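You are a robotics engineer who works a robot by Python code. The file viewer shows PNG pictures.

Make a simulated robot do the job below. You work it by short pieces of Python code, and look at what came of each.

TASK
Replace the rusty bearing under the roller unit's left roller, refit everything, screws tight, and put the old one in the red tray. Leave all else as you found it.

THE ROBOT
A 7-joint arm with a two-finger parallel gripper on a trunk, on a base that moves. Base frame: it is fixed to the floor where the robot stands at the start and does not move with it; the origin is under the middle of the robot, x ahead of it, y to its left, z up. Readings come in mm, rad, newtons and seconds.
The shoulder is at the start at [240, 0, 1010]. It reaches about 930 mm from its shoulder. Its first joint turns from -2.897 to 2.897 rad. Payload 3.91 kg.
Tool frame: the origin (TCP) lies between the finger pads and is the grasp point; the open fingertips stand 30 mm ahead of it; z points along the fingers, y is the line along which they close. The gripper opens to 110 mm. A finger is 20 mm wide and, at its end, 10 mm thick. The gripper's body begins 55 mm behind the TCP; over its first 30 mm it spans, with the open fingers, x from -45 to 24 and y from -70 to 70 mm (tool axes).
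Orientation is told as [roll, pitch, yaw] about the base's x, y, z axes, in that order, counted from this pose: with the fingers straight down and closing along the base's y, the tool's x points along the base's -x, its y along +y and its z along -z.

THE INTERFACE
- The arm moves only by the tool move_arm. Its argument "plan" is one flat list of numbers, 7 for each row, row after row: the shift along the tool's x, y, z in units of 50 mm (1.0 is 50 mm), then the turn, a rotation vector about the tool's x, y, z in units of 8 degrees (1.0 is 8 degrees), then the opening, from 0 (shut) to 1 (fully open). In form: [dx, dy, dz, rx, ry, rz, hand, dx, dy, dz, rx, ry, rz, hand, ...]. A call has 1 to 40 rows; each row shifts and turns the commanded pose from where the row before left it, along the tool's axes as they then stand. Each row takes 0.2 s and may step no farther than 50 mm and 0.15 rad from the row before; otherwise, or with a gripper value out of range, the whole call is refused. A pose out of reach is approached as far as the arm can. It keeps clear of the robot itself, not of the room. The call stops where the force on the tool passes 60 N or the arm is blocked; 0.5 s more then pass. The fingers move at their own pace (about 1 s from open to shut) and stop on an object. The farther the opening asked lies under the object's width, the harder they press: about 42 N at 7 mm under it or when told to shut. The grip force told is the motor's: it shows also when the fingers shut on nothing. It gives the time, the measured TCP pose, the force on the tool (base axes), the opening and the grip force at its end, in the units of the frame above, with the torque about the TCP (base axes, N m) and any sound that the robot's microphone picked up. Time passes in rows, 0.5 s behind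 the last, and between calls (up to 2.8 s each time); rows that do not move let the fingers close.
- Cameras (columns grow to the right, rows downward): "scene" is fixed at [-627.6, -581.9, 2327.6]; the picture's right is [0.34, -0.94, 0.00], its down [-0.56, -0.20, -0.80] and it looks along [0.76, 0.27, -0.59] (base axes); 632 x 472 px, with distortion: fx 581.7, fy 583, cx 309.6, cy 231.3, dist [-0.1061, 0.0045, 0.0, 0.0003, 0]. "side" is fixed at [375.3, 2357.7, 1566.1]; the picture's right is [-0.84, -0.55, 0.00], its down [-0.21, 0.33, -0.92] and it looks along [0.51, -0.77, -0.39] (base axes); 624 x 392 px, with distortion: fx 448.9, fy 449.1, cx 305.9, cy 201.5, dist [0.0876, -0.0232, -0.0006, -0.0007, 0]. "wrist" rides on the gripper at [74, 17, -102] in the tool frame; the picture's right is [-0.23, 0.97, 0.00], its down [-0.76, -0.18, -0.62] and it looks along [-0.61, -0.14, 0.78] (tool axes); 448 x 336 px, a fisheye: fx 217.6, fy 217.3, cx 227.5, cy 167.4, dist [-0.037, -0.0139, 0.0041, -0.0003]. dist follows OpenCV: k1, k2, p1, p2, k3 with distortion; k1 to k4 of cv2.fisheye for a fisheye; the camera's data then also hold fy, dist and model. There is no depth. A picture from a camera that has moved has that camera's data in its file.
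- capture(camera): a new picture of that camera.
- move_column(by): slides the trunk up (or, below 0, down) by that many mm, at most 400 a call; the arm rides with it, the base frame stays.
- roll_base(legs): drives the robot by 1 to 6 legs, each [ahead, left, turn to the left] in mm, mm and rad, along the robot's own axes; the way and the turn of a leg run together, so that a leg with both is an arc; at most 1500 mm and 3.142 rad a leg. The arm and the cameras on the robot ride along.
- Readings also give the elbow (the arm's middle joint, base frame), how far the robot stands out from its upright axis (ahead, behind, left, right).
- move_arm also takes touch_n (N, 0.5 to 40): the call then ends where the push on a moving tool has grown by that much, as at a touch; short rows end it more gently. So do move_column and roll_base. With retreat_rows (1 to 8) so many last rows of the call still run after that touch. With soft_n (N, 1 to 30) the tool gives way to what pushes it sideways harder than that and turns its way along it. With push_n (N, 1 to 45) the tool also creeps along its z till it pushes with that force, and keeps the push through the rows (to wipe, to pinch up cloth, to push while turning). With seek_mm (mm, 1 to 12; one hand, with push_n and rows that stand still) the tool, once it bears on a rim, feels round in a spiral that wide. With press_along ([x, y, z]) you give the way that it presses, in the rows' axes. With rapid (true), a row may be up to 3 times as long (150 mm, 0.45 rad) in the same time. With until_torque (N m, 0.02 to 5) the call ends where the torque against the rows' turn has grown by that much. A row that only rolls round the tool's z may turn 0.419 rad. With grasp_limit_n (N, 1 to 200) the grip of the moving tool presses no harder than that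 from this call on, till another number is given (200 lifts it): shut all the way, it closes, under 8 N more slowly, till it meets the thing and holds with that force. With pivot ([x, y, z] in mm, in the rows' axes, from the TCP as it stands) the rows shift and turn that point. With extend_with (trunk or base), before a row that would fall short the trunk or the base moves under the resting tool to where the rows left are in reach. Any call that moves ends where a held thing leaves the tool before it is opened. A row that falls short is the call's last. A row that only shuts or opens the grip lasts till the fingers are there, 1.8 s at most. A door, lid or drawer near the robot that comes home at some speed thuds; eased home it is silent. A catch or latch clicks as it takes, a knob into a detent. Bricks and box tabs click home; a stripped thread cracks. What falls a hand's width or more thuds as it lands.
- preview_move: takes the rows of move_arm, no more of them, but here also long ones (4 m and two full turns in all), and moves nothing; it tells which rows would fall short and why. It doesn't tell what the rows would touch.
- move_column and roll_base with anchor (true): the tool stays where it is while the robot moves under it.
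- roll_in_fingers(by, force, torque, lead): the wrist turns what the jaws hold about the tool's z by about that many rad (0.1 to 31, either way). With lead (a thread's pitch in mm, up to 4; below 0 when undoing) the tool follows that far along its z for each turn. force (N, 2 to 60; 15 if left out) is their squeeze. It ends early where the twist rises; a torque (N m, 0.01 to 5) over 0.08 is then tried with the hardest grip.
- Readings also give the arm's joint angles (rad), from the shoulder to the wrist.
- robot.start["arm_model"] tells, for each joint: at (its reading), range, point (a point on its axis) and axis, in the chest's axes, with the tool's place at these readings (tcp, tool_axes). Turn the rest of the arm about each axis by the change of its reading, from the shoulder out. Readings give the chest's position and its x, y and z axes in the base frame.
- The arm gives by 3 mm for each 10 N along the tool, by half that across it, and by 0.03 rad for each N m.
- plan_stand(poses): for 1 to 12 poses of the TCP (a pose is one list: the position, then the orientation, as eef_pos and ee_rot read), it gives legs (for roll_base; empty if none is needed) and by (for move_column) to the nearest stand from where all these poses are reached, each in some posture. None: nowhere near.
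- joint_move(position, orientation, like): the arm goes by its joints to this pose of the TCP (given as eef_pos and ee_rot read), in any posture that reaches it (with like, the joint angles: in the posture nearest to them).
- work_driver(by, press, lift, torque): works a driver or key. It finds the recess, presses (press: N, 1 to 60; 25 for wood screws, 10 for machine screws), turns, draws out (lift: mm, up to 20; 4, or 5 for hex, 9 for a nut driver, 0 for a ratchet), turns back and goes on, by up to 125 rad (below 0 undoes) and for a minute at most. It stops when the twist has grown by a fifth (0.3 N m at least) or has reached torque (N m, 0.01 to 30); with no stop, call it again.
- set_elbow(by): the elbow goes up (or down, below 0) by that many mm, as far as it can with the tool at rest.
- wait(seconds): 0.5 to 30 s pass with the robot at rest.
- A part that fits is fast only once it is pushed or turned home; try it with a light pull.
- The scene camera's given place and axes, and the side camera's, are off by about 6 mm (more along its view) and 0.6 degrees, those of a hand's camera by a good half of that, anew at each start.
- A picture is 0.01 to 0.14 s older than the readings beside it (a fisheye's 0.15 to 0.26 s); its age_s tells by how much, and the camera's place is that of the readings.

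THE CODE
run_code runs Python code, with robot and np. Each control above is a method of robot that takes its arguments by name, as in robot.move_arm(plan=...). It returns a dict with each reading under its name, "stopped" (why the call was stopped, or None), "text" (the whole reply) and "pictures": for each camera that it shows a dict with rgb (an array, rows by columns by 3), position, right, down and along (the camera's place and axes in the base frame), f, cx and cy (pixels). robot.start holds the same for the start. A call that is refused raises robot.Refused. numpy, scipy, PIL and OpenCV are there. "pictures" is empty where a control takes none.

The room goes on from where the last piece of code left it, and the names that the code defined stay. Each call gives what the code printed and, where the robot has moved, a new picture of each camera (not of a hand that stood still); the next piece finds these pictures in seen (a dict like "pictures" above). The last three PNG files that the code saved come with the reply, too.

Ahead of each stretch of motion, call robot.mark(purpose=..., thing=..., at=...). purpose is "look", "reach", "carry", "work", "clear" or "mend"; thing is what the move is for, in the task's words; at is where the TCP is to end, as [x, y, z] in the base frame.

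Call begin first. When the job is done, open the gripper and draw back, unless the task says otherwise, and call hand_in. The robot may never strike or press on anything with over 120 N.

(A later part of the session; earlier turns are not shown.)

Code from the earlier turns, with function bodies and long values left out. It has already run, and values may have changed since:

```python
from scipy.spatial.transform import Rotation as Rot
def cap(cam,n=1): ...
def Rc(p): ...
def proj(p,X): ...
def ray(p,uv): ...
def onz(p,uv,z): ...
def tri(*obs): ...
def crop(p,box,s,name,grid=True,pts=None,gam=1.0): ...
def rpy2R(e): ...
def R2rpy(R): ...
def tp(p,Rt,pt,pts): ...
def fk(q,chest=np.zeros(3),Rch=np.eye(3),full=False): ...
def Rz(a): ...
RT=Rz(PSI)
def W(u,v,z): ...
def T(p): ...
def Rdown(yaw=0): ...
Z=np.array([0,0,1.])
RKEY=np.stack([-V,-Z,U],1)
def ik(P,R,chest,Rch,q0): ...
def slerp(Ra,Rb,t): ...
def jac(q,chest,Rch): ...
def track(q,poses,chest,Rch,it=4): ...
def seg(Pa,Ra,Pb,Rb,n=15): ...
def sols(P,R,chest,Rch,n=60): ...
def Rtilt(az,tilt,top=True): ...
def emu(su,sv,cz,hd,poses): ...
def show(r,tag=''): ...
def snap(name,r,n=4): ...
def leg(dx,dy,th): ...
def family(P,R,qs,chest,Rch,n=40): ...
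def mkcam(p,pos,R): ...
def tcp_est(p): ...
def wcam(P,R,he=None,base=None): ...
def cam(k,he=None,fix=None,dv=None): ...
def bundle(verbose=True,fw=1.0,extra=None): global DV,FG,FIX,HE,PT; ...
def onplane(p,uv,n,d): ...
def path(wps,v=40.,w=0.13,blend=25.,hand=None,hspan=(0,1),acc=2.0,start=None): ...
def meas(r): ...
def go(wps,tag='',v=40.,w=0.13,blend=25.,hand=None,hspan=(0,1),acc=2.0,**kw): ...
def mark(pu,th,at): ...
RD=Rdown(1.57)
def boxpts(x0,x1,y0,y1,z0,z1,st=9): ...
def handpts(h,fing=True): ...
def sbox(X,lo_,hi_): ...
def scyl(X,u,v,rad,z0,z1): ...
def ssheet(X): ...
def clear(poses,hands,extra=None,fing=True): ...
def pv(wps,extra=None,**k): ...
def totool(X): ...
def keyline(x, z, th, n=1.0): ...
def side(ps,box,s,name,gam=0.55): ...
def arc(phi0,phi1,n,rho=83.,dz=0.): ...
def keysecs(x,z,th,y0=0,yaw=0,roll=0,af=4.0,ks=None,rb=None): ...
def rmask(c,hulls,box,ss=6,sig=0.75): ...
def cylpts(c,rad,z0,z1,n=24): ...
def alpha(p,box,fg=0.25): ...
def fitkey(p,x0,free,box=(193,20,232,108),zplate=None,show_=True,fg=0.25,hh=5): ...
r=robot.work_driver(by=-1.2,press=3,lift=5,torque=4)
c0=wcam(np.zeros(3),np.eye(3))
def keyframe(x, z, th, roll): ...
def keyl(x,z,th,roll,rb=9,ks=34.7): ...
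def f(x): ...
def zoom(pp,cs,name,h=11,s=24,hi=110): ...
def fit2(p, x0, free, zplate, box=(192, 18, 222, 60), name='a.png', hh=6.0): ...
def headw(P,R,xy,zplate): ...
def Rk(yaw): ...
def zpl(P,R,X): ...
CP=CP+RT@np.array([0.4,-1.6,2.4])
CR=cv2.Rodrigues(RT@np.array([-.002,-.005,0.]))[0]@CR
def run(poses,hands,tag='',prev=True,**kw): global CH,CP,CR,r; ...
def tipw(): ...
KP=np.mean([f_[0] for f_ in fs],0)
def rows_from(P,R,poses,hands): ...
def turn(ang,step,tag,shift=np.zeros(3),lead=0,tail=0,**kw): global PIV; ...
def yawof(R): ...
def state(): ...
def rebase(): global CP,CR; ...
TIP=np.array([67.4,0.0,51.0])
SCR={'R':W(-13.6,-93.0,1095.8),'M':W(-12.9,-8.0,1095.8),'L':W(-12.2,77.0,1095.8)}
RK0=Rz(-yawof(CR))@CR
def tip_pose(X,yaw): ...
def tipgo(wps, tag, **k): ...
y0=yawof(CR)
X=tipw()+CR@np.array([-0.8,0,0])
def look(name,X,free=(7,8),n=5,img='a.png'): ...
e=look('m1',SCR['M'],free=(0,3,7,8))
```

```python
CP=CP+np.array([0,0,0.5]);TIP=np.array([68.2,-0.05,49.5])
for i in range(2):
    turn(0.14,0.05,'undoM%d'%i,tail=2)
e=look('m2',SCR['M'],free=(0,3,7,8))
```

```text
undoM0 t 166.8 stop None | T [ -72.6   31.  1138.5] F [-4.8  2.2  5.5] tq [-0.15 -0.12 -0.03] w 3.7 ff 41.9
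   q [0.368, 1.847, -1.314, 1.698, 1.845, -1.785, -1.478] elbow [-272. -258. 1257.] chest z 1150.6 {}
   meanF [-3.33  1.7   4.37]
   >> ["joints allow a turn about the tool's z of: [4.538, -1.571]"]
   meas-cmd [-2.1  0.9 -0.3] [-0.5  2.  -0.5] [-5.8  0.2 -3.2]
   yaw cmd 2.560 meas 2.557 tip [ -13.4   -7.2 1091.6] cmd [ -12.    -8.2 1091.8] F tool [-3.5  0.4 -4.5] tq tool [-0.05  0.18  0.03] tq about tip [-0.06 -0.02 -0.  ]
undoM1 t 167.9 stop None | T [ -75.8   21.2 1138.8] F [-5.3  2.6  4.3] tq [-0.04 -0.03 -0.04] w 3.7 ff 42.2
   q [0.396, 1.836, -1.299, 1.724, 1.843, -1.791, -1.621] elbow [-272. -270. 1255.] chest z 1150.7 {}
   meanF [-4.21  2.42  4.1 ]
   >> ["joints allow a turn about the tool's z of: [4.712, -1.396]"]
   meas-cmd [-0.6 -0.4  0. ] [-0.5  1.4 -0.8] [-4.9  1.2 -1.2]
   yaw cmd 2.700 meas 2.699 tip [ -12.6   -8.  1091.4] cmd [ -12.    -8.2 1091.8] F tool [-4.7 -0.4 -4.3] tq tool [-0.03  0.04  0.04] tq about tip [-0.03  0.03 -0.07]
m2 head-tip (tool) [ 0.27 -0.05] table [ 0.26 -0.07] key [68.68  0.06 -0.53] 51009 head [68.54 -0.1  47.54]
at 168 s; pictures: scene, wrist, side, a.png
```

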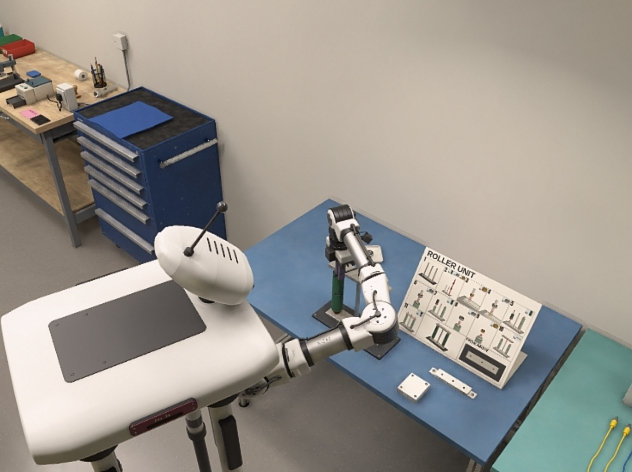

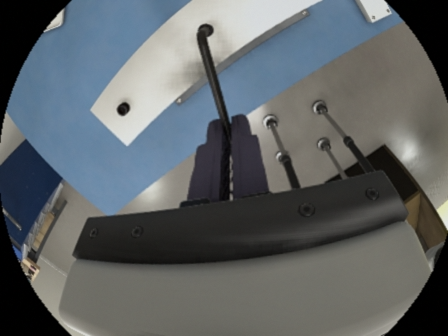

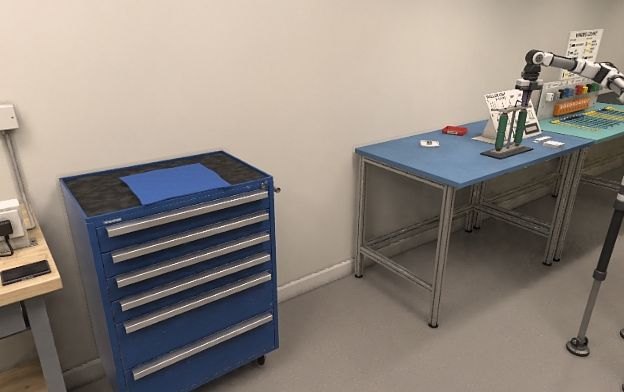

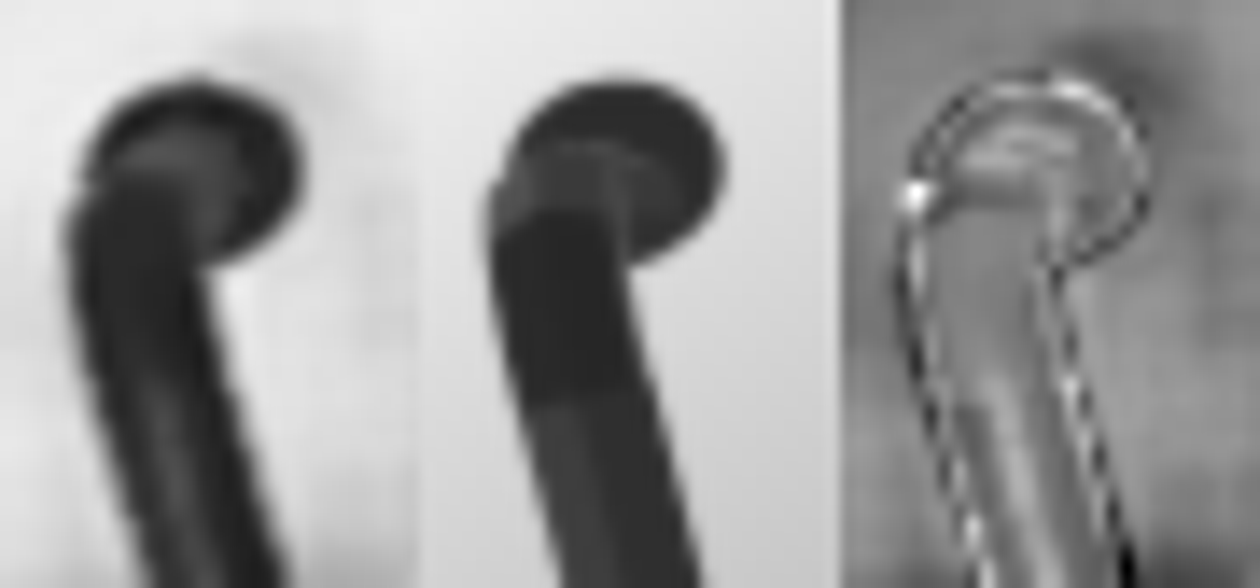

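```python
TIP=np.array([68.4,-0.1,49.3])
SCR['M']=W(-12.9,-7.6,1095.8)
y0=yawof(CR);X=tipw()+CR@np.array([-0.9,0,0])
mark('clear','middle screw',CP+[0,0,12])
tipgo([(X+[0,0,1.5],y0),(X+[0,0,11],y0)],'out',v=3,blend=1,acc=1.5)
RK0=Rdown(0)@Rot.from_euler('y',0.012).as_matrix()
mark('reach','left screw',tip_pose(SCR['L'],1.35)[0])
tipgo([(X+[0,0,17],y0-0.1),(SCR['L']+[0,0,15],1.45),(SCR['L']+[0,0,6],1.35)],'toL',v=20,blend=8,acc=3)
KP[[0,1,2,3]]=(68.4,15,0.01,-0.1)
e=look('l0',SCR['L'],free=(0,2,3,7,8))
```

```text
out t 169.3 stop None | T [ -77.3   20.4 1147.8] F [-0.2 -1.1 -0.4] tq [ 0.    0.05 -0.01] w 3.7 ff 42.0
   q [0.393, 1.845, -1.285, 1.71, 1.854, -1.806, -1.621] elbow [-276. -265. 1259.] chest z 1150.6 {}
   >> ["joints allow a turn about the tool's z of: [4.712, -1.396]"]
   meas-cmd [-1.3 -1.6 -2. ] [ 0.6  0.6 -3. ] [-5.5  4.8 -4.2]
toL t 172.6 stop None | T [   2.2  143.3 1148.4] F [-0.4  0.8  0.2] tq [ 0.   -0.01 -0.01] w 3.7 ff 41.9
   q [-0.044, 1.953, -1.55, 1.196, 1.913, -1.742, -0.394] elbow [-229. -123. 1286.] chest z 1150.6 {}
   >> ["joints allow a turn about the tool's z of: [3.491, -2.618]"]
   meas-cmd [-0.6 -1.1 -1.9] [-0.6 -0.4 -2.2] [-5.3 -0.9  1. ]
l0 head-tip (tool) [-1.04  1.27] table [-1.01  1.3 ] key [70.17  0.14  0.32] 62803 head [67.26  1.17 57.4 ]
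at 173 s; pictures: scene, wrist, side, a.png
```

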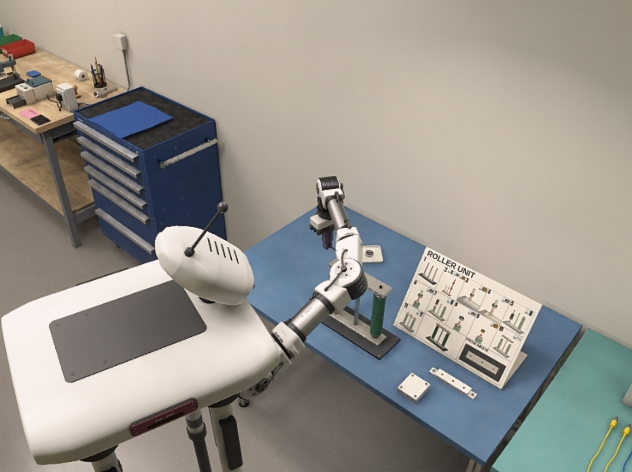

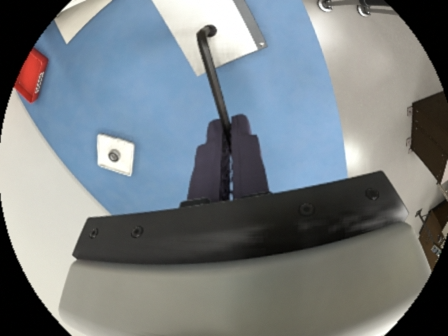

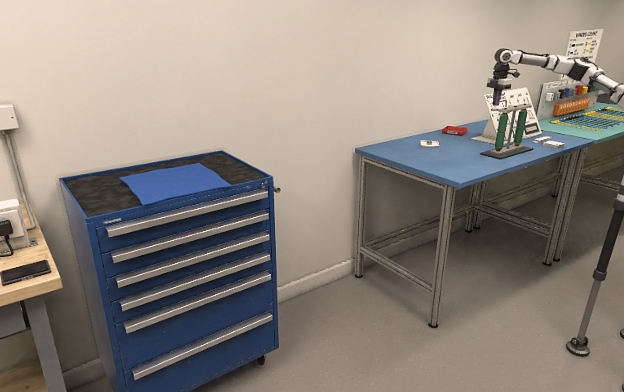

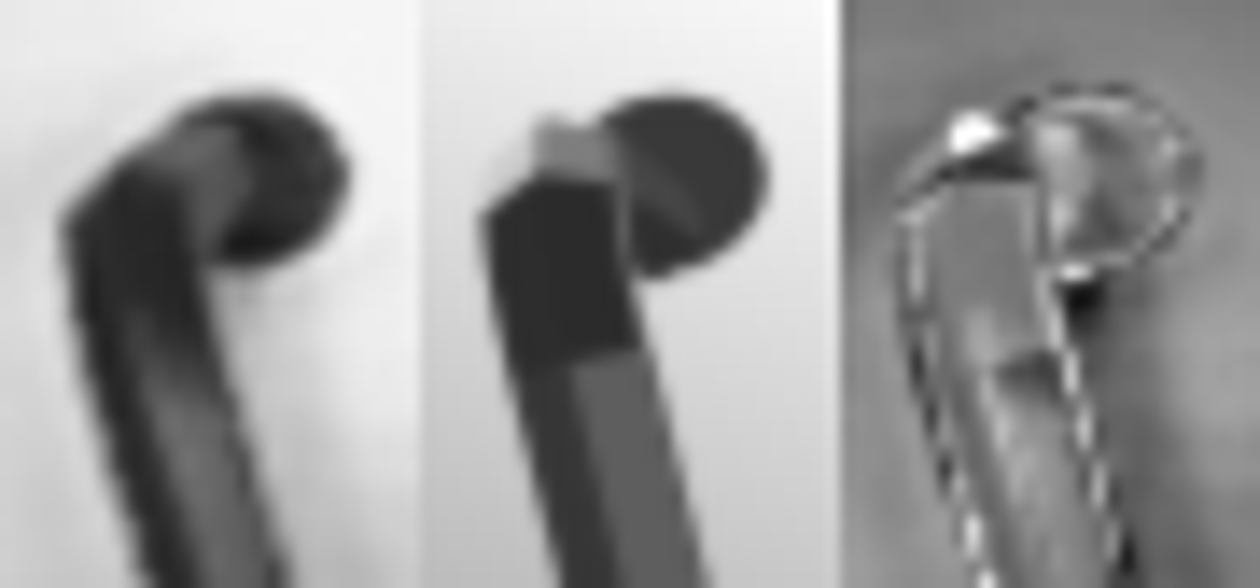

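```python
KP[[0,1,2,3]]=(68.2,16,0.0,-0.1)
go([(CP+e+RT@[-0.4,-0.4,-5.0],CR)],'corr',v=2.5)
e=look('l1',SCR['L'])
```

```text
corr t 173.7 stop None | T [   1.6  145.2 1143. ] F [-0.2  0.  -0.1] tq [-0.04  0.03  0.02] w 3.7 ff 41.6
   q [-0.042, 1.946, -1.55, 1.208, 1.909, -1.735, -0.386] elbow [-228. -123. 1281.] chest z 1150.6 {}
   >> ["joints allow a turn about the tool's z of: [3.491, -2.618]"]
   meas-cmd [ 0.2 -0.1 -2.3] [-0.3  0.3 -2. ] [-4.3 -1.1  2. ]
l1 head-tip (tool) [-0.81 -0.68] table [0.85 0.64] key [68.2  0.  -0.1] 70843 head [67.55 -0.78 52.41]
at 174 s; pictures: scene, wrist, side, a.png
```

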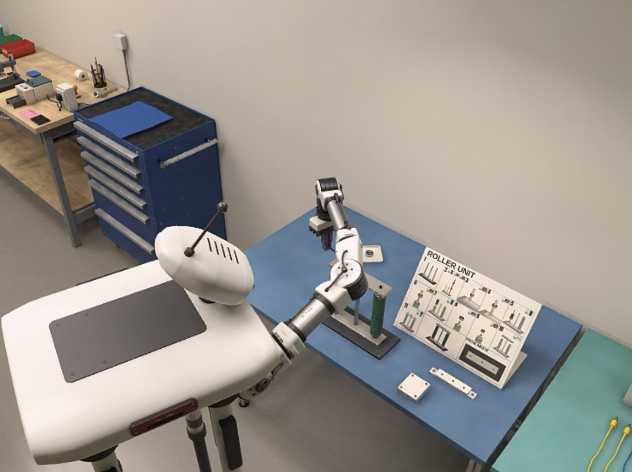

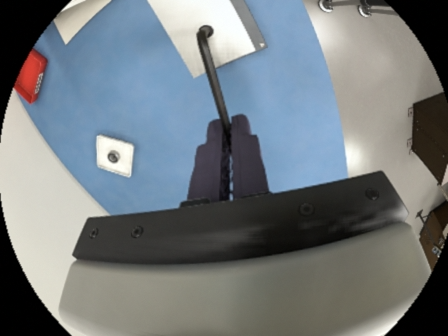

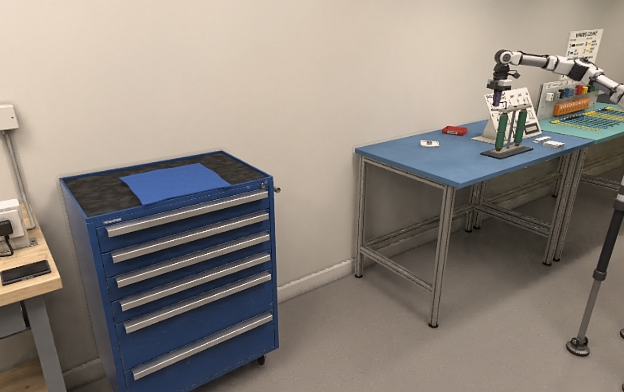

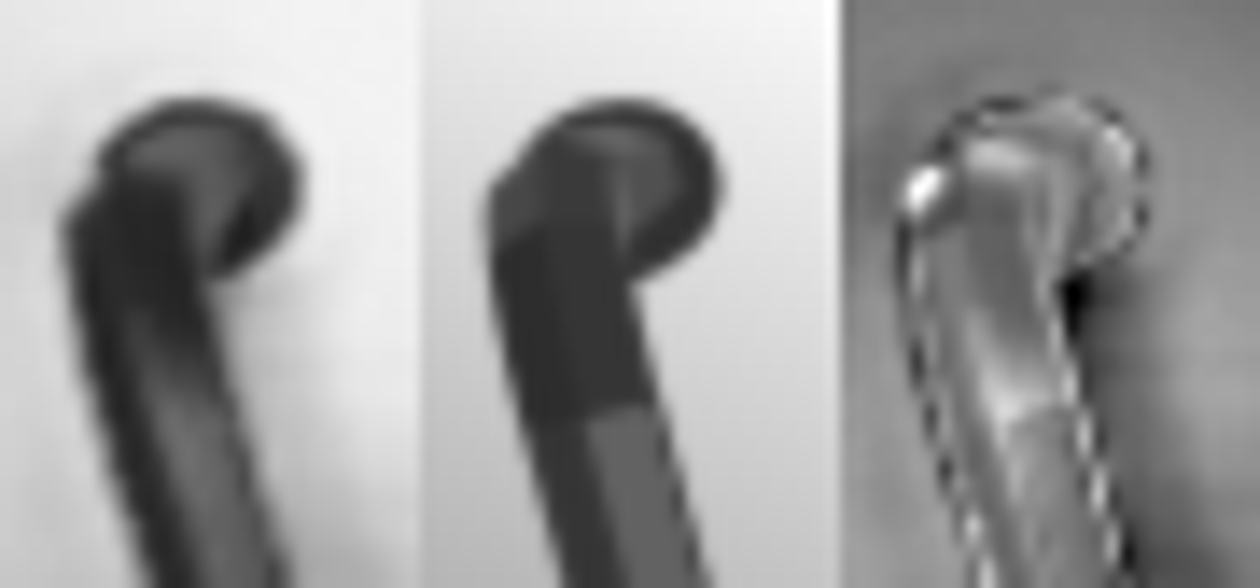

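```python
CP=CP+np.array([0,0,-2.1])
mark('work','left screw',CP)
turn(0.17,0.034,'L0',shift=0.85*e,lead=5,push_n=3.5)
for i in range(6):
    z=(np.array(r['eef_pos'])+meas(r)[2])[2]/2
    if z<1139.3: break
    turn(0.15,0.034,'L%d'%(i+1),push_n=3.5)
e=look('l2',SCR['L'])
```

```text
L0 t 176.1 stop None | T [  -8.8  146.2 1141.2] F [ 1.4 -1.   3.3] tq [-0.28  0.01  0.05] w 3.7 ff 41.7
   q [-0.024, 1.932, -1.52, 1.26, 1.892, -1.744, -0.511] elbow [-227. -130. 1279.] chest z 1150.6 {}
   >> ["joints allow a turn about the tool's z of: [3.491, -2.443]"]
   meas-cmd [ 0.7 -1.1  0. ] [-0.  -0.9 -0. ] [-10.   -0.5  -3. ]
   yaw cmd 1.520 meas 1.517 tip [ -12.7   76.9 1093.4] cmd [ -12.9   78.4 1092.7] F tool [ 1.  -1.4 -3.3] tq tool [ 0.01  0.28 -0.05] tq about tip [-0.01  0.06 -0.05]
L1 t 177.4 stop None | T [ -19.7  144.9 1141.3] F [ 0.4 -1.6  1.9] tq [-0.22 -0.04  0.  ] w 3.7 ff 42.4
   q [-0.003, 1.92, -1.491, 1.309, 1.881, -1.749, -0.623] elbow [-229. -138. 1277.] chest z 1150.6 {}
   >> ["joints allow a turn about the tool's z of: [3.665, -2.269]"]
   meas-cmd [ 0.1 -2.1  0.5] [ 0.9 -1.1 -0.4] [-8.2  1.2 -8. ]
   yaw cmd 1.670 meas 1.662 tip [ -13.    76.4 1092.9] cmd [ -12.9   78.4 1092.4] F tool [ 1.6 -0.3 -1.9] tq tool [0.02 0.22 0.  ] tq about tip [-0.01 -0.01 -0.02]
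L2 t 178.9 stop None | T [ -30.8  144.4 1140.8] F [-0.  -0.4  2.4] tq [-0.21 -0.04 -0.01] w 3.7 ff 41.8
   q [0.023, 1.908, -1.459, 1.368, 1.869, -1.754, -0.742] elbow [-228. -147. 1277.] chest z 1150.6 {}
   >> ["joints allow a turn about the tool's z of: [3.84, -2.269]"]
   meas-cmd [-0.8 -0.8  0.2] [-0.3 -0.6 -0.2] [-7.5 -2.9 -2. ]
   yaw cmd 1.820 meas 1.818 tip [ -13.4   77.3 1092.6] cmd [ -12.9   78.4 1092.1] F tool [ 0.5  0.1 -2.4] tq tool [-0.01  0.21  0.01] tq about tip [-0.03 -0.    0.  ]
L3 t 180.4 stop None | T [ -40.7  141.8 1139.1] F [0.8 0.5 3.5] tq [-0.19 -0.09  0.06] w 3.7 ff 42.1
   q [0.044, 1.894, -1.433, 1.417, 1.857, -1.766, -0.862] elbow [-231. -153. 1272.] chest z 1150.6 {}
   >> ["joints allow a turn about the tool's z of: [3.84, -2.094]"]
   meas-cmd [-1.  -0.2  0.1] [-0.3 -0.1 -0.1] [-11.3  -1.5  -0.1]
   yaw cmd 1.970 meas 1.970 tip [ -13.4   77.7 1091.2] cmd [ -12.9   78.4 1090.5] F tool [-0.1 -0.9 -3.5] tq tool [ 0.01  0.21 -0.06] tq about tip [ 0.01  0.04 -0.  ]
l2 head-tip (tool) [ 1.04 -0.01] table [ 0.41 -0.96] key [68.2  0.  -0.1] 81546 head [69.48 -0.11 46.1 ]
at 180 s; pictures: scene, wrist, side, a.png
```

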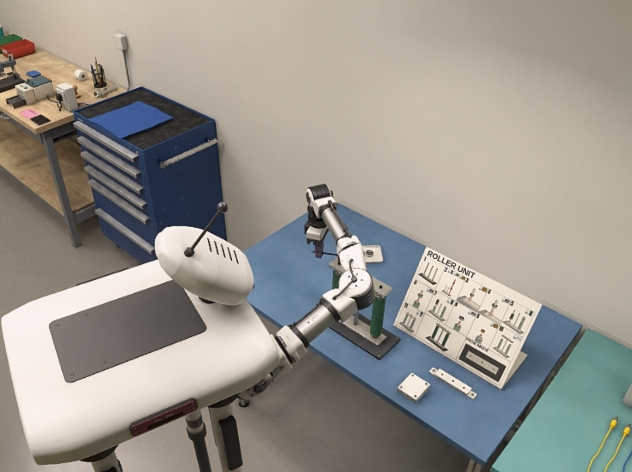

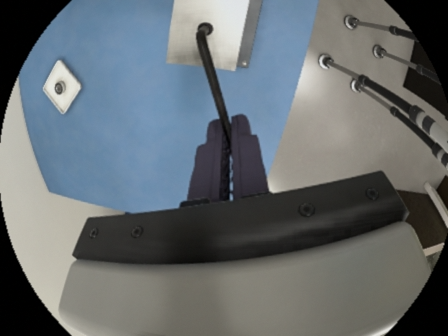

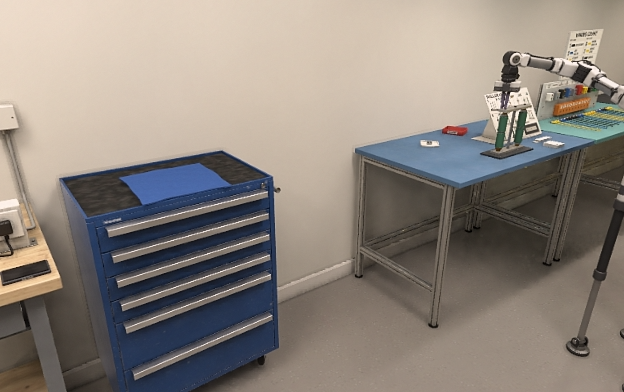

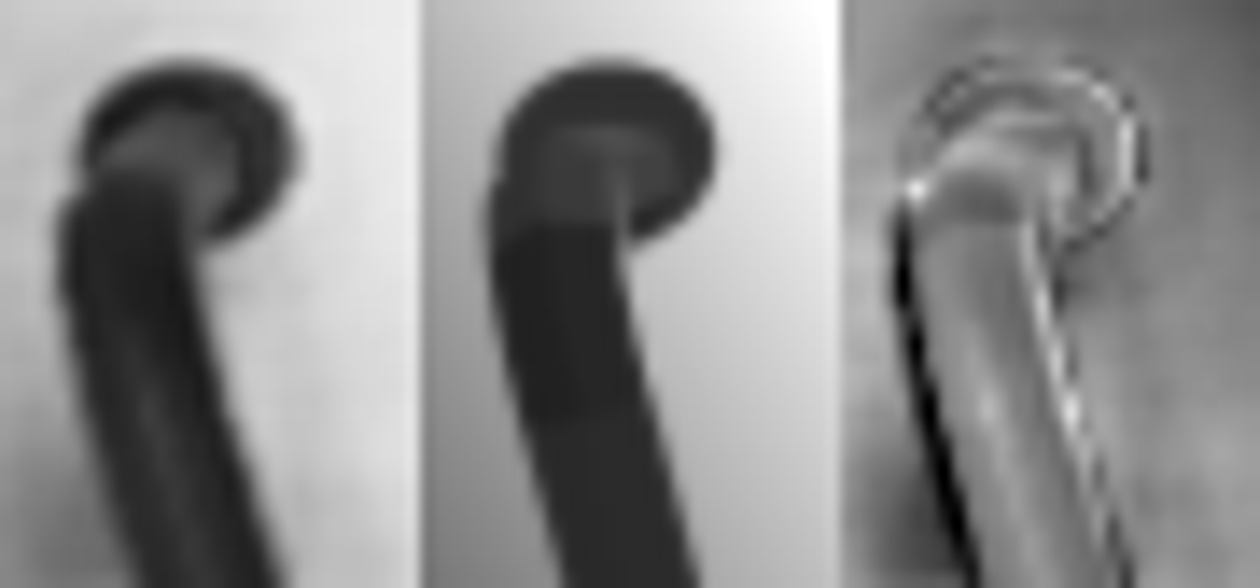

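```python
TIP=np.array([69.4,-0.1,47.3]);KP[[0,1,2]]=(68.3,14,-0.03)
X=tipw();R=CR@Rot.from_euler('y',-0.03).as_matrix();X2=W(-13.2,77.4,0);X2[2]=X[2]+0.4;X2=X2+R@np.array([0.7,0,0])
print(T(X),T(X2))
run([(X+(X2-X)*t-slerp(CR,R,t)@TIP,slerp(CR,R,t)) for t in(.3,.7,1)],[0]*3,'upright');state()
for i in range(3):
    turn(0.16,0.034,'L%d'%(i+4),push_n=3.5)
    e=look('l3',SCR['L'])
    if abs((np.array(r['wrist_torque'])-np.cross(CR@TIP/1000,r['force']))[2])>0.12: break
```

```text
[ -12.51   77.49 1092.5 ] [ -12.93   76.76 1092.88]
upright t 181.3 stop None | T [ -39.   140.5 1140. ] F [-0.2 -0.2  2.9] tq [-0.19 -0.09  0.02] w 3.7 ff 41.4
   q [0.054, 1.885, -1.417, 1.414, 1.868, -1.761, -0.866] elbow [-228. -159. 1266.] chest z 1150.6 {}
   >> ["joints allow a turn about the tool's z of: [4.014, -2.094]"]
   meas-cmd [ 0.7  0.7 -1.4] [-0.1  1.1 -0.2] [-12.8  -3.2  -3. ]
   yaw cmd 1.970 meas 1.967 tip [ -12.6   76.9 1092.9] cmd [ -12.9   76.8 1092.9] F tool [ 0.1  0.3 -2.9] tq tool [ 0.01  0.21 -0.02] tq about tip [ 0.   -0.02  0.04]
L4 t 182.6 stop None | T [ -49.6  134.6 1138.3] F [-0.1  0.5  1.1] tq [-0.07 -0.08 -0.03] w 3.7 ff 42.3
   q [0.082, 1.864, -1.388, 1.464, 1.859, -1.772, -0.997] elbow [-229. -170. 1262.] chest z 1150.7 {}
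   >> ["joints allow a turn about the tool's z of: [4.014, -1.92]"]
   meas-cmd [-0.2 -0.3 -0.3] [0.3 0.3 0.3] [-6.8 -4.2 -4. ]
   yaw cmd 2.130 meas 2.126 tip [ -13.    76.4 1090.6] cmd [ -13.    76.8 1090. ] F tool [-0.5 -0.2 -1.1] tq tool [0.03 0.1  0.03] tq about tip [-0.02 -0.04 -0.04]
l3 head-tip (tool) [0.22 0.16] table [-0.02 -0.27] key [68.3  -0.03 -0.1 ] 59985 head [69.55  0.06 43.61]
L5 t 184.0 stop None | T [ -57.7  128.5 1138.9] F [-0.1  0.4  2.2] tq [-0.04 -0.09  0.05] w 3.7 ff 41.7
   q [0.11, 1.847, -1.356, 1.513, 1.85, -1.787, -1.134] elbow [-230. -177. 1253.] chest z 1150.6 {}
   >> ["joints allow a turn about the tool's z of: [4.189, -1.745]"]
   meas-cmd [ 0.4  0.2 -0.3] [-0.3  0.3  0.3] [-4.  -6.1 -1. ]
   yaw cmd 2.290 meas 2.289 tip [ -12.6   76.8 1091.2] cmd [ -12.9   76.8 1090.7] F tool [-0.4 -0.2 -2.2] tq tool [ 0.04  0.09 -0.05] tq about tip [0.05 0.01 0.03]
l3 head-tip (tool) [ 0.28 -0.16] table [ 0.31 -0.1 ] key [68.3  -0.03 -0.1 ] 85627 head [69.63 -0.26 44.29]
L6 t 185.5 stop None | T [ -65.5  119.9 1140. ] F [-0.7  0.2  2. ] tq [-0.07 -0.09  0.03] w 3.7 ff 41.9
   q [0.134, 1.827, -1.33, 1.553, 1.84, -1.806, -1.279] elbow [-232. -187. 1250.] chest z 1150.6 {}
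   >> ["joints allow a turn about the tool's z of: [4.363, -1.745]"]
   meas-cmd [ 0.3 -0.5  0.8] [-0.4  0.5 -0.8] [-6.4 -7.7  3. ]
   yaw cmd 2.450 meas 2.453 tip [ -12.5   76.6 1091.4] cmd [ -12.9   76.8 1090.7] F tool [-0.7  0.3 -2. ] tq tool [ 0.    0.12 -0.03] tq about tip [ 0.   -0.02  0.05]
l3 head-tip (tool) [ 0.34 -0.2 ] table [ 0.39 -0.06] key [68.3  -0.03 -0.1 ] 55139 head [69.68 -0.3  44.29]
at 186 s; pictures: scene, wrist, side, a.png
```

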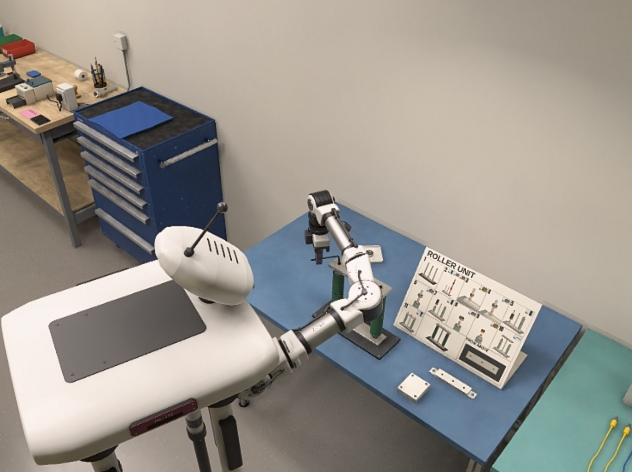

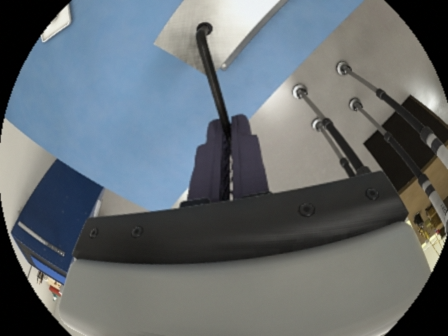

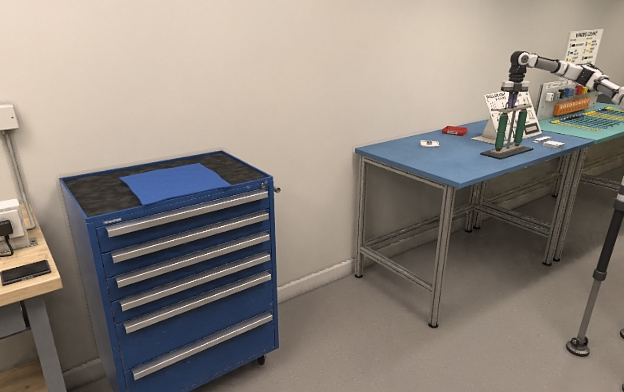

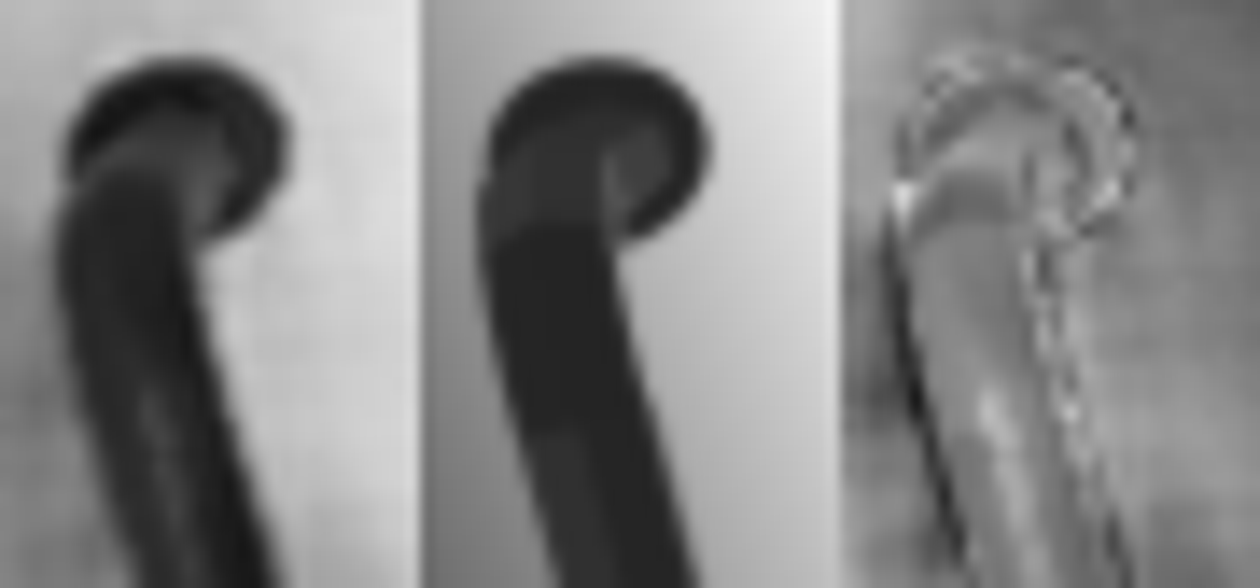

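```python
def tz():
    P,R,P2=meas(r);return (np.array(r['wrist_torque'])-np.cross(R@TIP/1000,np.array(r.get('mean force',r['force']))))[2]
for i in range(6):
    turn(-0.12,0.04,'Lb%d'%i,tail=2)
    if abs(tz())>0.15: break
e=look('l4',SCR['L'])
```

```text
Lb0 t 186.6 stop None | T [ -60.  126. 1139.] F [-0.4 -0.1  4.8] tq [-0.14 -0.16  0.05] w 3.7 ff 41.8
   q [0.113, 1.831, -1.34, 1.525, 1.836, -1.801, -1.169] elbow [-230. -180. 1252.] chest z 1150.7 {}
   meanF [-0.07  0.37  4.11]
   >> ["joints allow a turn about the tool's z of: [4.189, -1.745]"]
   meas-cmd [ 0.2 -0.5 -0.2] [-0.8  0.7 -0.5] [-6.5 -4.8  2. ]
   yaw cmd 2.330 meas 2.332 tip [ -12.9   76.7 1090.9] cmd [ -12.9   76.8 1090.7] F tool [-0.4 -0.2 -4.1] tq tool [ 0.02  0.21 -0.05] tq about tip [0.05 0.03 0.04]
Lb1 t 187.7 stop None | T [ -55.3  132.4 1139.1] F [-1.   2.5  2.7] tq [-0.12 -0.1   0.09] w 3.7 ff 42.3
   q [0.096, 1.833, -1.349, 1.494, 1.834, -1.798, -1.065] elbow [-227. -171. 1251.] chest z 1150.7 {}
   meanF [-0.19  2.33  3.63]
   >> ["joints allow a turn about the tool's z of: [4.189, -1.92]"]
   meas-cmd [-1.4  0.7 -0.1] [-0.7 -0.7 -0.7] [-2.8 -4.6  2. ]
   yaw cmd 2.210 meas 2.212 tip [ -13.7   76.7 1090.6] cmd [ -12.9   76.8 1090.7] F tool [-2.  -1.2 -3.6] tq tool [ 0.01  0.16 -0.09] tq about tip [-0.03  0.04  0.  ]
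Lb2 t 188.8 stop None | T [ -47.8  136.8 1138.7] F [-1.7  1.9  3.2] tq [-0.08 -0.01 -0.04] w 3.7 ff 41.7
   q [0.073, 1.847, -1.374, 1.452, 1.845, -1.784, -0.962] elbow [-228. -166. 1258.] chest z 1150.8 {}
   meanF [-1.78  2.97  2.64]
   >> ["joints allow a turn about the tool's z of: [4.014, -1.92]"]
   meas-cmd [-0.8  0.6 -0.5] [-0.1  0.8 -0.8] [-1.   1.7 -3. ]
   yaw cmd 2.090 meas 2.087 tip [ -13.7   77.3 1090. ] cmd [ -12.9   76.8 1090.7] F tool [-3.5  0.1 -2.6] tq tool [-0.03  0.08  0.04] tq about tip [-0.07 -0.01 -0.03]
Lb3 t 189.9 stop None | T [ -39.6  138.9 1140.2] F [-1.4  2.2  0.4] tq [0.04 0.05 0.01] w 3.7 ff 41.9
   q [0.058, 1.848, -1.381, 1.421, 1.84, -1.778, -0.86] elbow [-225. -160. 1257.] chest z 1150.7 {}
   meanF [-1.11  2.31  0.24]
   >> ["joints allow a turn about the tool's z of: [4.014, -2.094]"]
   meas-cmd [ 0.1 -1.   1. ] [-0.   0.3 -0.7] [ 4.5 -0.3 -0. ]
   yaw cmd 1.970 meas 1.970 tip [ -12.9   76.7 1090.6] cmd [ -12.9   76.8 1090.7] F tool [-2.6  0.1 -0.2] tq tool [-0.03 -0.06 -0.01] tq about tip [-0.05  0.    0.02]
Lb4 t 191.0 stop None | T [ -33.2  142.  1138.1] F [-2.1  2.7  2.4] tq [-0.04  0.06  0.01] w 3.7 ff 42.2
   q [0.037, 1.869, -1.414, 1.377, 1.854, -1.77, -0.77] elbow [-224. -156. 1260.] chest z 1149.2 {}
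   meanF [-1.81  2.26  2.45]
   >> ["joints allow a turn about the tool's z of: [3.84, -2.269]"]
   meas-cmd [-1.3 -0.6 -1.1] [ 0.3 -1.2 -1.6] [-2.1  3.6  3.1]
   yaw cmd 1.850 meas 1.853 tip [ -13.4   75.8 1089.4] cmd [ -12.9   76.8 1090.7] F tool [-2.7  1.1 -2.4] tq tool [-0.07  0.02 -0.01] tq about tip [0.02 0.02 0.09]
Lb5 t 192.1 stop None | T [ -23.6  145.3 1138.5] F [-0.7  0.1  2.8] tq [-0.08  0.    0.17] w 3.7 ff 42.4
   q [0.019, 1.871, -1.422, 1.342, 1.847, -1.768, -0.667] elbow [-222. -146. 1261.] chest z 1149.2 {}
   meanF [0.1  0.79 2.57]
   >> ["joints allow a turn about the tool's z of: [3.665, -2.269]"]
   meas-cmd [ 0.3  0.9 -0.7] [ 0.1 -0.4 -0.7] [-4.7  4.3  0.1]
   yaw cmd 1.730 meas 1.730 tip [ -13.    76.8 1090.2] cmd [ -12.9   76.8 1090.7] F tool [-0.8 -0.2 -2.6] tq tool [-0.02  0.08 -0.17] tq about tip [0.06 0.03 0.15]
l4 head-tip (tool) [ 0.54 -0.58] table [ 0.66 -0.44] key [68.3  -0.03 -0.1 ] 80406 head [69.88 -0.68 44.3 ]
at 192 s; pictures: scene, wrist, side, a.png
```

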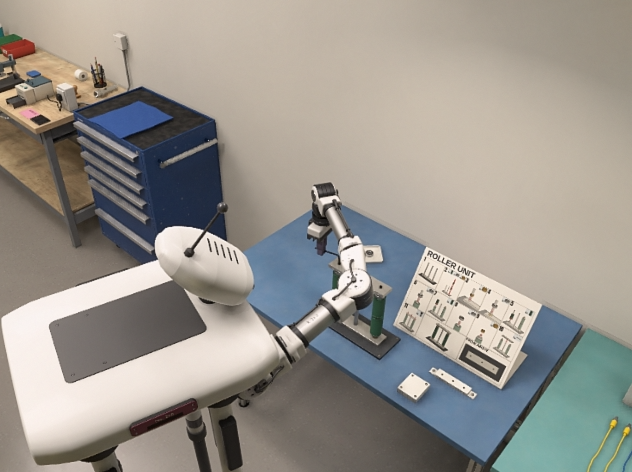

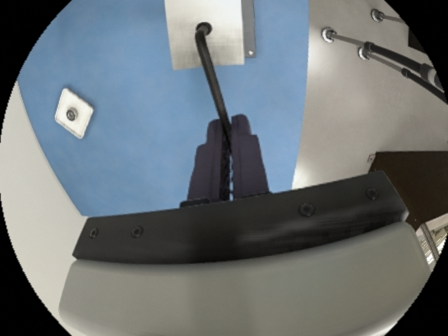

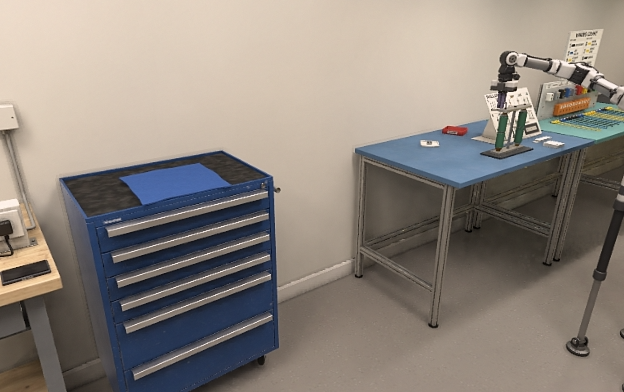

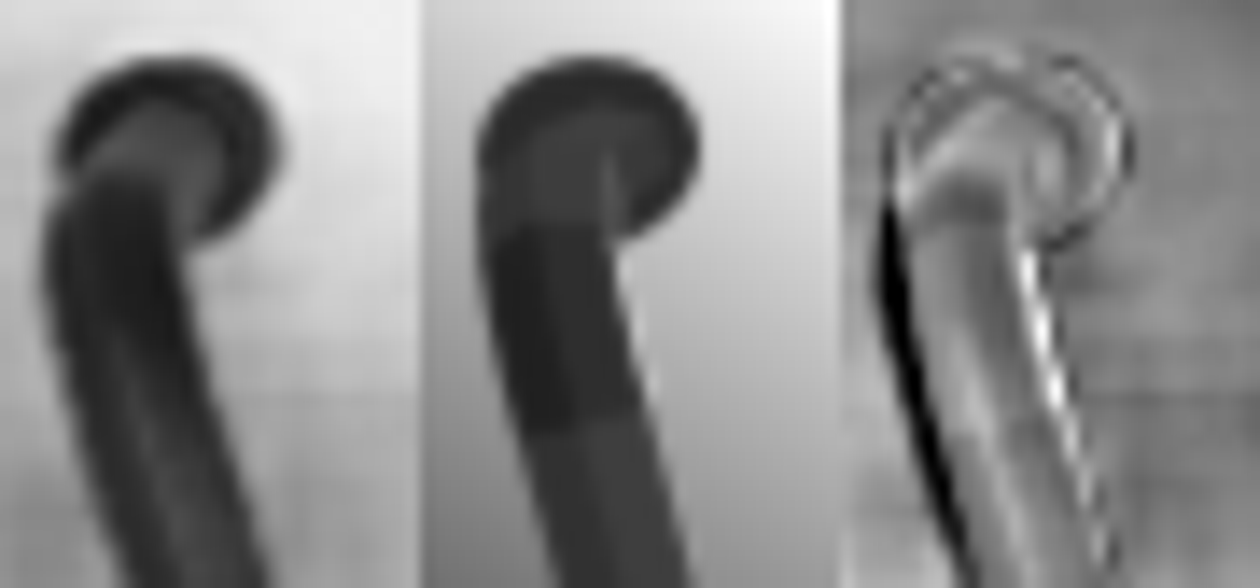

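```python
for a in(0.15,0.12,0.5):
    turn(a,0.05,'Lu',tail=2)
```

```text
Lu t 193.2 stop None | T [ -35.5  141.5 1138.5] F [2.  2.7 4.4] tq [-0.08 -0.12  0.06] w 3.7 ff 42.1
   q [0.042, 1.859, -1.396, 1.398, 1.836, -1.775, -0.784] elbow [-223. -157. 1257.] chest z 1149.2 {}
   meanF [2.15 2.63 4.38]
   >> ["joints allow a turn about the tool's z of: [3.84, -2.094]"]
   meas-cmd [-1.6 -0.6 -0.7] [-0.6  0.3 -1.3] [-8.6 -5.9 -2. ]
   yaw cmd 1.880 meas 1.878 tip [ -13.9   76.2 1090.4] cmd [ -12.9   76.8 1090.7] F tool [-1.9 -2.9 -4.4] tq tool [ 0.09  0.11 -0.06] tq about tip [ 0.08  0.08 -0.14]
Lu t 194.3 stop None | T [ -42.9  140.1 1138.4] F [0.2 3.8 2.5] tq [ 0.01 -0.06  0.12] w 3.7 ff 41.6
   q [0.066, 1.855, -1.388, 1.44, 1.841, -1.772, -0.883] elbow [-227. -163. 1258.] chest z 1151.7 {}
   meanF [0.93 3.36 2.36]
   >> ["joints allow a turn about the tool's z of: [4.014, -2.094]"]
   meas-cmd [-1.3  1.  -0.8] [-0.1 -0.3 -1.1] [-2.9 -8.   2.9]
   yaw cmd 2.000 meas 2.003 tip [ -13.1   77.1 1090.2] cmd [ -12.9   76.8 1090.7] F tool [-2.7 -2.3 -2.3] tq tool [ 0.06  0.01 -0.12] tq about tip [-0.    0.05 -0.04]
Lu t 196.8 stop None | T [ -68.7  118.4 1139.1] F [ 1.7  0.4 -1.6] tq [ 0.04 -0.01  0.03] w 3.7 ff 41.6
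   q [0.141, 1.819, -1.314, 1.56, 1.841, -1.819, -1.323] elbow [-233. -193. 1247.] chest z 1149.8 {}
   meanF [ 1.67 -0.62 -0.92]
   >> ["joints allow a turn about the tool's z of: [4.363, -1.571]"]
   meas-cmd [-0.8  0.7 -0.1] [-0.9  1.1  0.6] [ 0.8 -0.6 -2. ]
   yaw cmd 2.500 meas 2.498 tip [ -13.8   77.6 1090.9] cmd [ -12.9   76.8 1090.7] F tool [ 1.7 -0.5  0.9] tq tool [ 0.03 -0.02 -0.03] tq about tip [ 0.03  0.02 -0.  ]
at 197 s; pictures: scene, wrist, side
```

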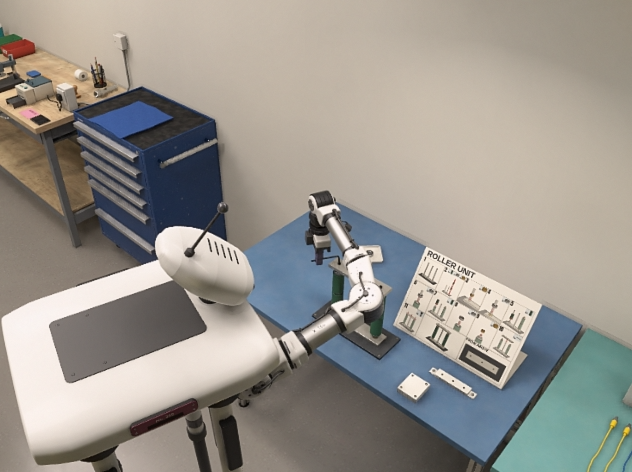

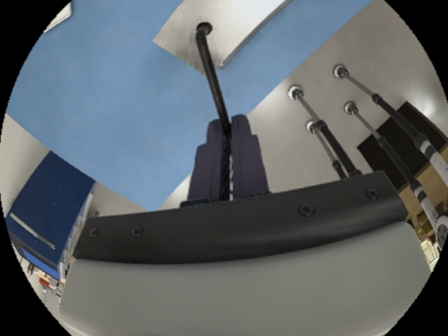

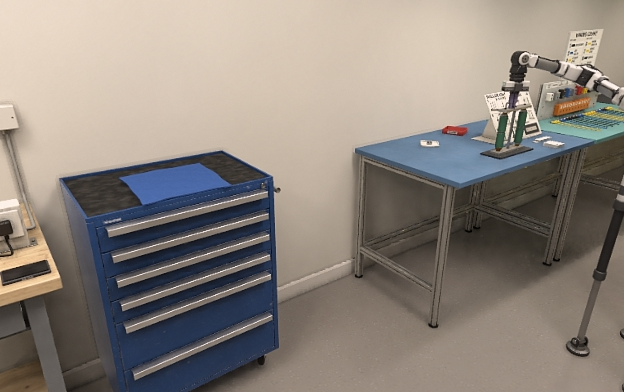

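```python
SCR['L']=W(-13.1,76.8,1095.8)
y0=yawof(CR);X=tipw();RK0=Rz(-y0)@CR
mark('clear','left screw',CP+[0,0,12])
tipgo([(X+[0,0,12],y0)],'out',v=3,acc=1.5)
o,Rk_=keyframe(68.3,14,-0.03,0)
KC=W(-116,-325.3,871.3);RPK=RKEY@Rk_.T;PPK=KC-RPK@o;print(T(PPK))
KX=keyl(68.3,14,-0.03,0)[::20]
wp=[(CP+[0,0,18],Rdown(2.35)),(W(-45,-130,1190),RD),(W(-75,-245,1135),slerp(RKEY,RD,0.9)),(W(-125,-256,975),slerp(RPK,RD,0.5)),(PPK+RT@[-2,0,36],slerp(RPK,RD,0.04)),(PPK+[0,0,14],RPK)]
print(pv(wp,KX,v=30,blend=30,acc=3))
```

```text
out t 198.5 stop None | T [ -68.9  117.4 1150.9] F [-0.4 -0.1  0.6] tq [ 0.03 -0.02  0.02] w 3.7 ff 41.9
   q [0.136, 1.836, -1.311, 1.545, 1.855, -1.827, -1.326] elbow [-233. -189. 1255.] chest z 1151.6 {}
   >> ["joints allow a turn about the tool's z of: [4.363, -1.571]"]
   meas-cmd [-1.  -0.4 -0.3] [-0.3 -0.1 -0.8] [-0.8  0.6 -4. ]
[-132.04 -257.45  871.3 ]
('every row is in reach', 29, {'table': (6.3, 28), 'block': (5.8, 28), 'holder': (79.0, 28), 'unit': (15.2, 0)})
at 198 s; pictures: scene, wrist, side
```

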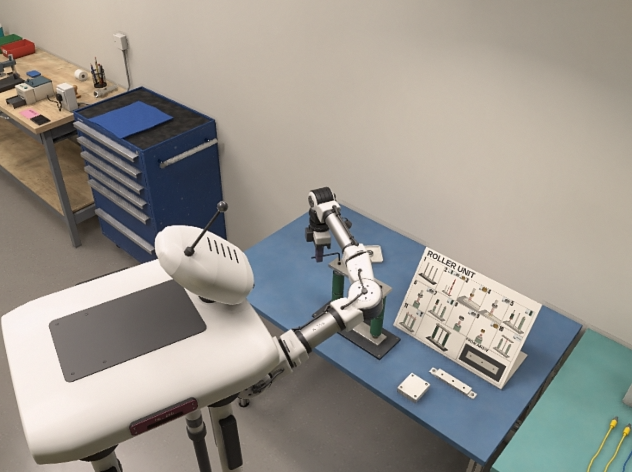

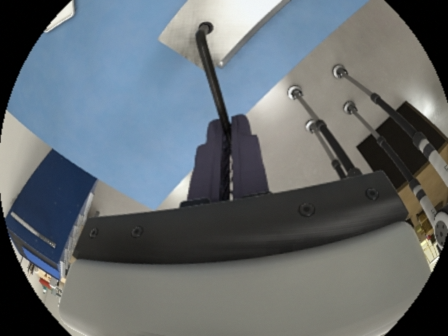

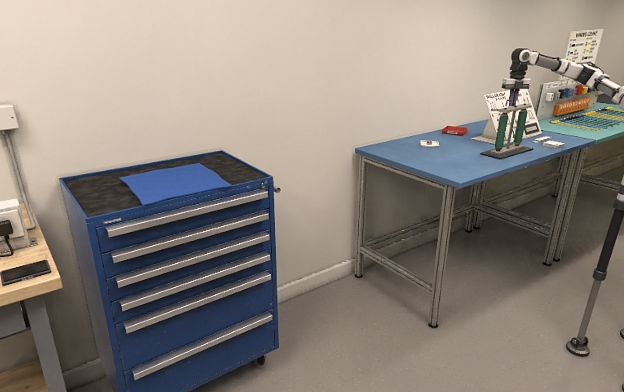

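```python
wp[-2]=(PPK+RT@[-6,0,42],slerp(RPK,RD,0.08));wp[-1]=(PPK+RT@[-5,0,15],RPK)
mark('carry','hex key',PPK)
go(wp,'toblock',v=30,blend=30,acc=3.5)
p=snap('p0',r,3)
crop(p,(170,0,300,170),6,'a.png',gam=0.7,pts=proj(c0,keyl(68.3,14,-0.03,0)[::16]))
```

```text
toblock t 205.2 stop None | T [-136.3 -257.   885.8] F [-0.8  1.2 -0.3] tq [-0.   -0.02 -0.06] w 3.7 ff 41.9
   q [1.993, 0.812, -2.157, 2.185, -0.066, -0.086, -0.86] elbow [-706. -272.  890.] chest z 1150.0 {}
   >> ["joints allow a turn about the tool's z of: [0.0, -3.84]"]
   meas-cmd [ 0.8  0.4 -0.5] [ 0.6  0.8 -0.9] [-3.9 -4.3  0.2]
at 205 s; pictures: scene, wrist, side, a.png
```

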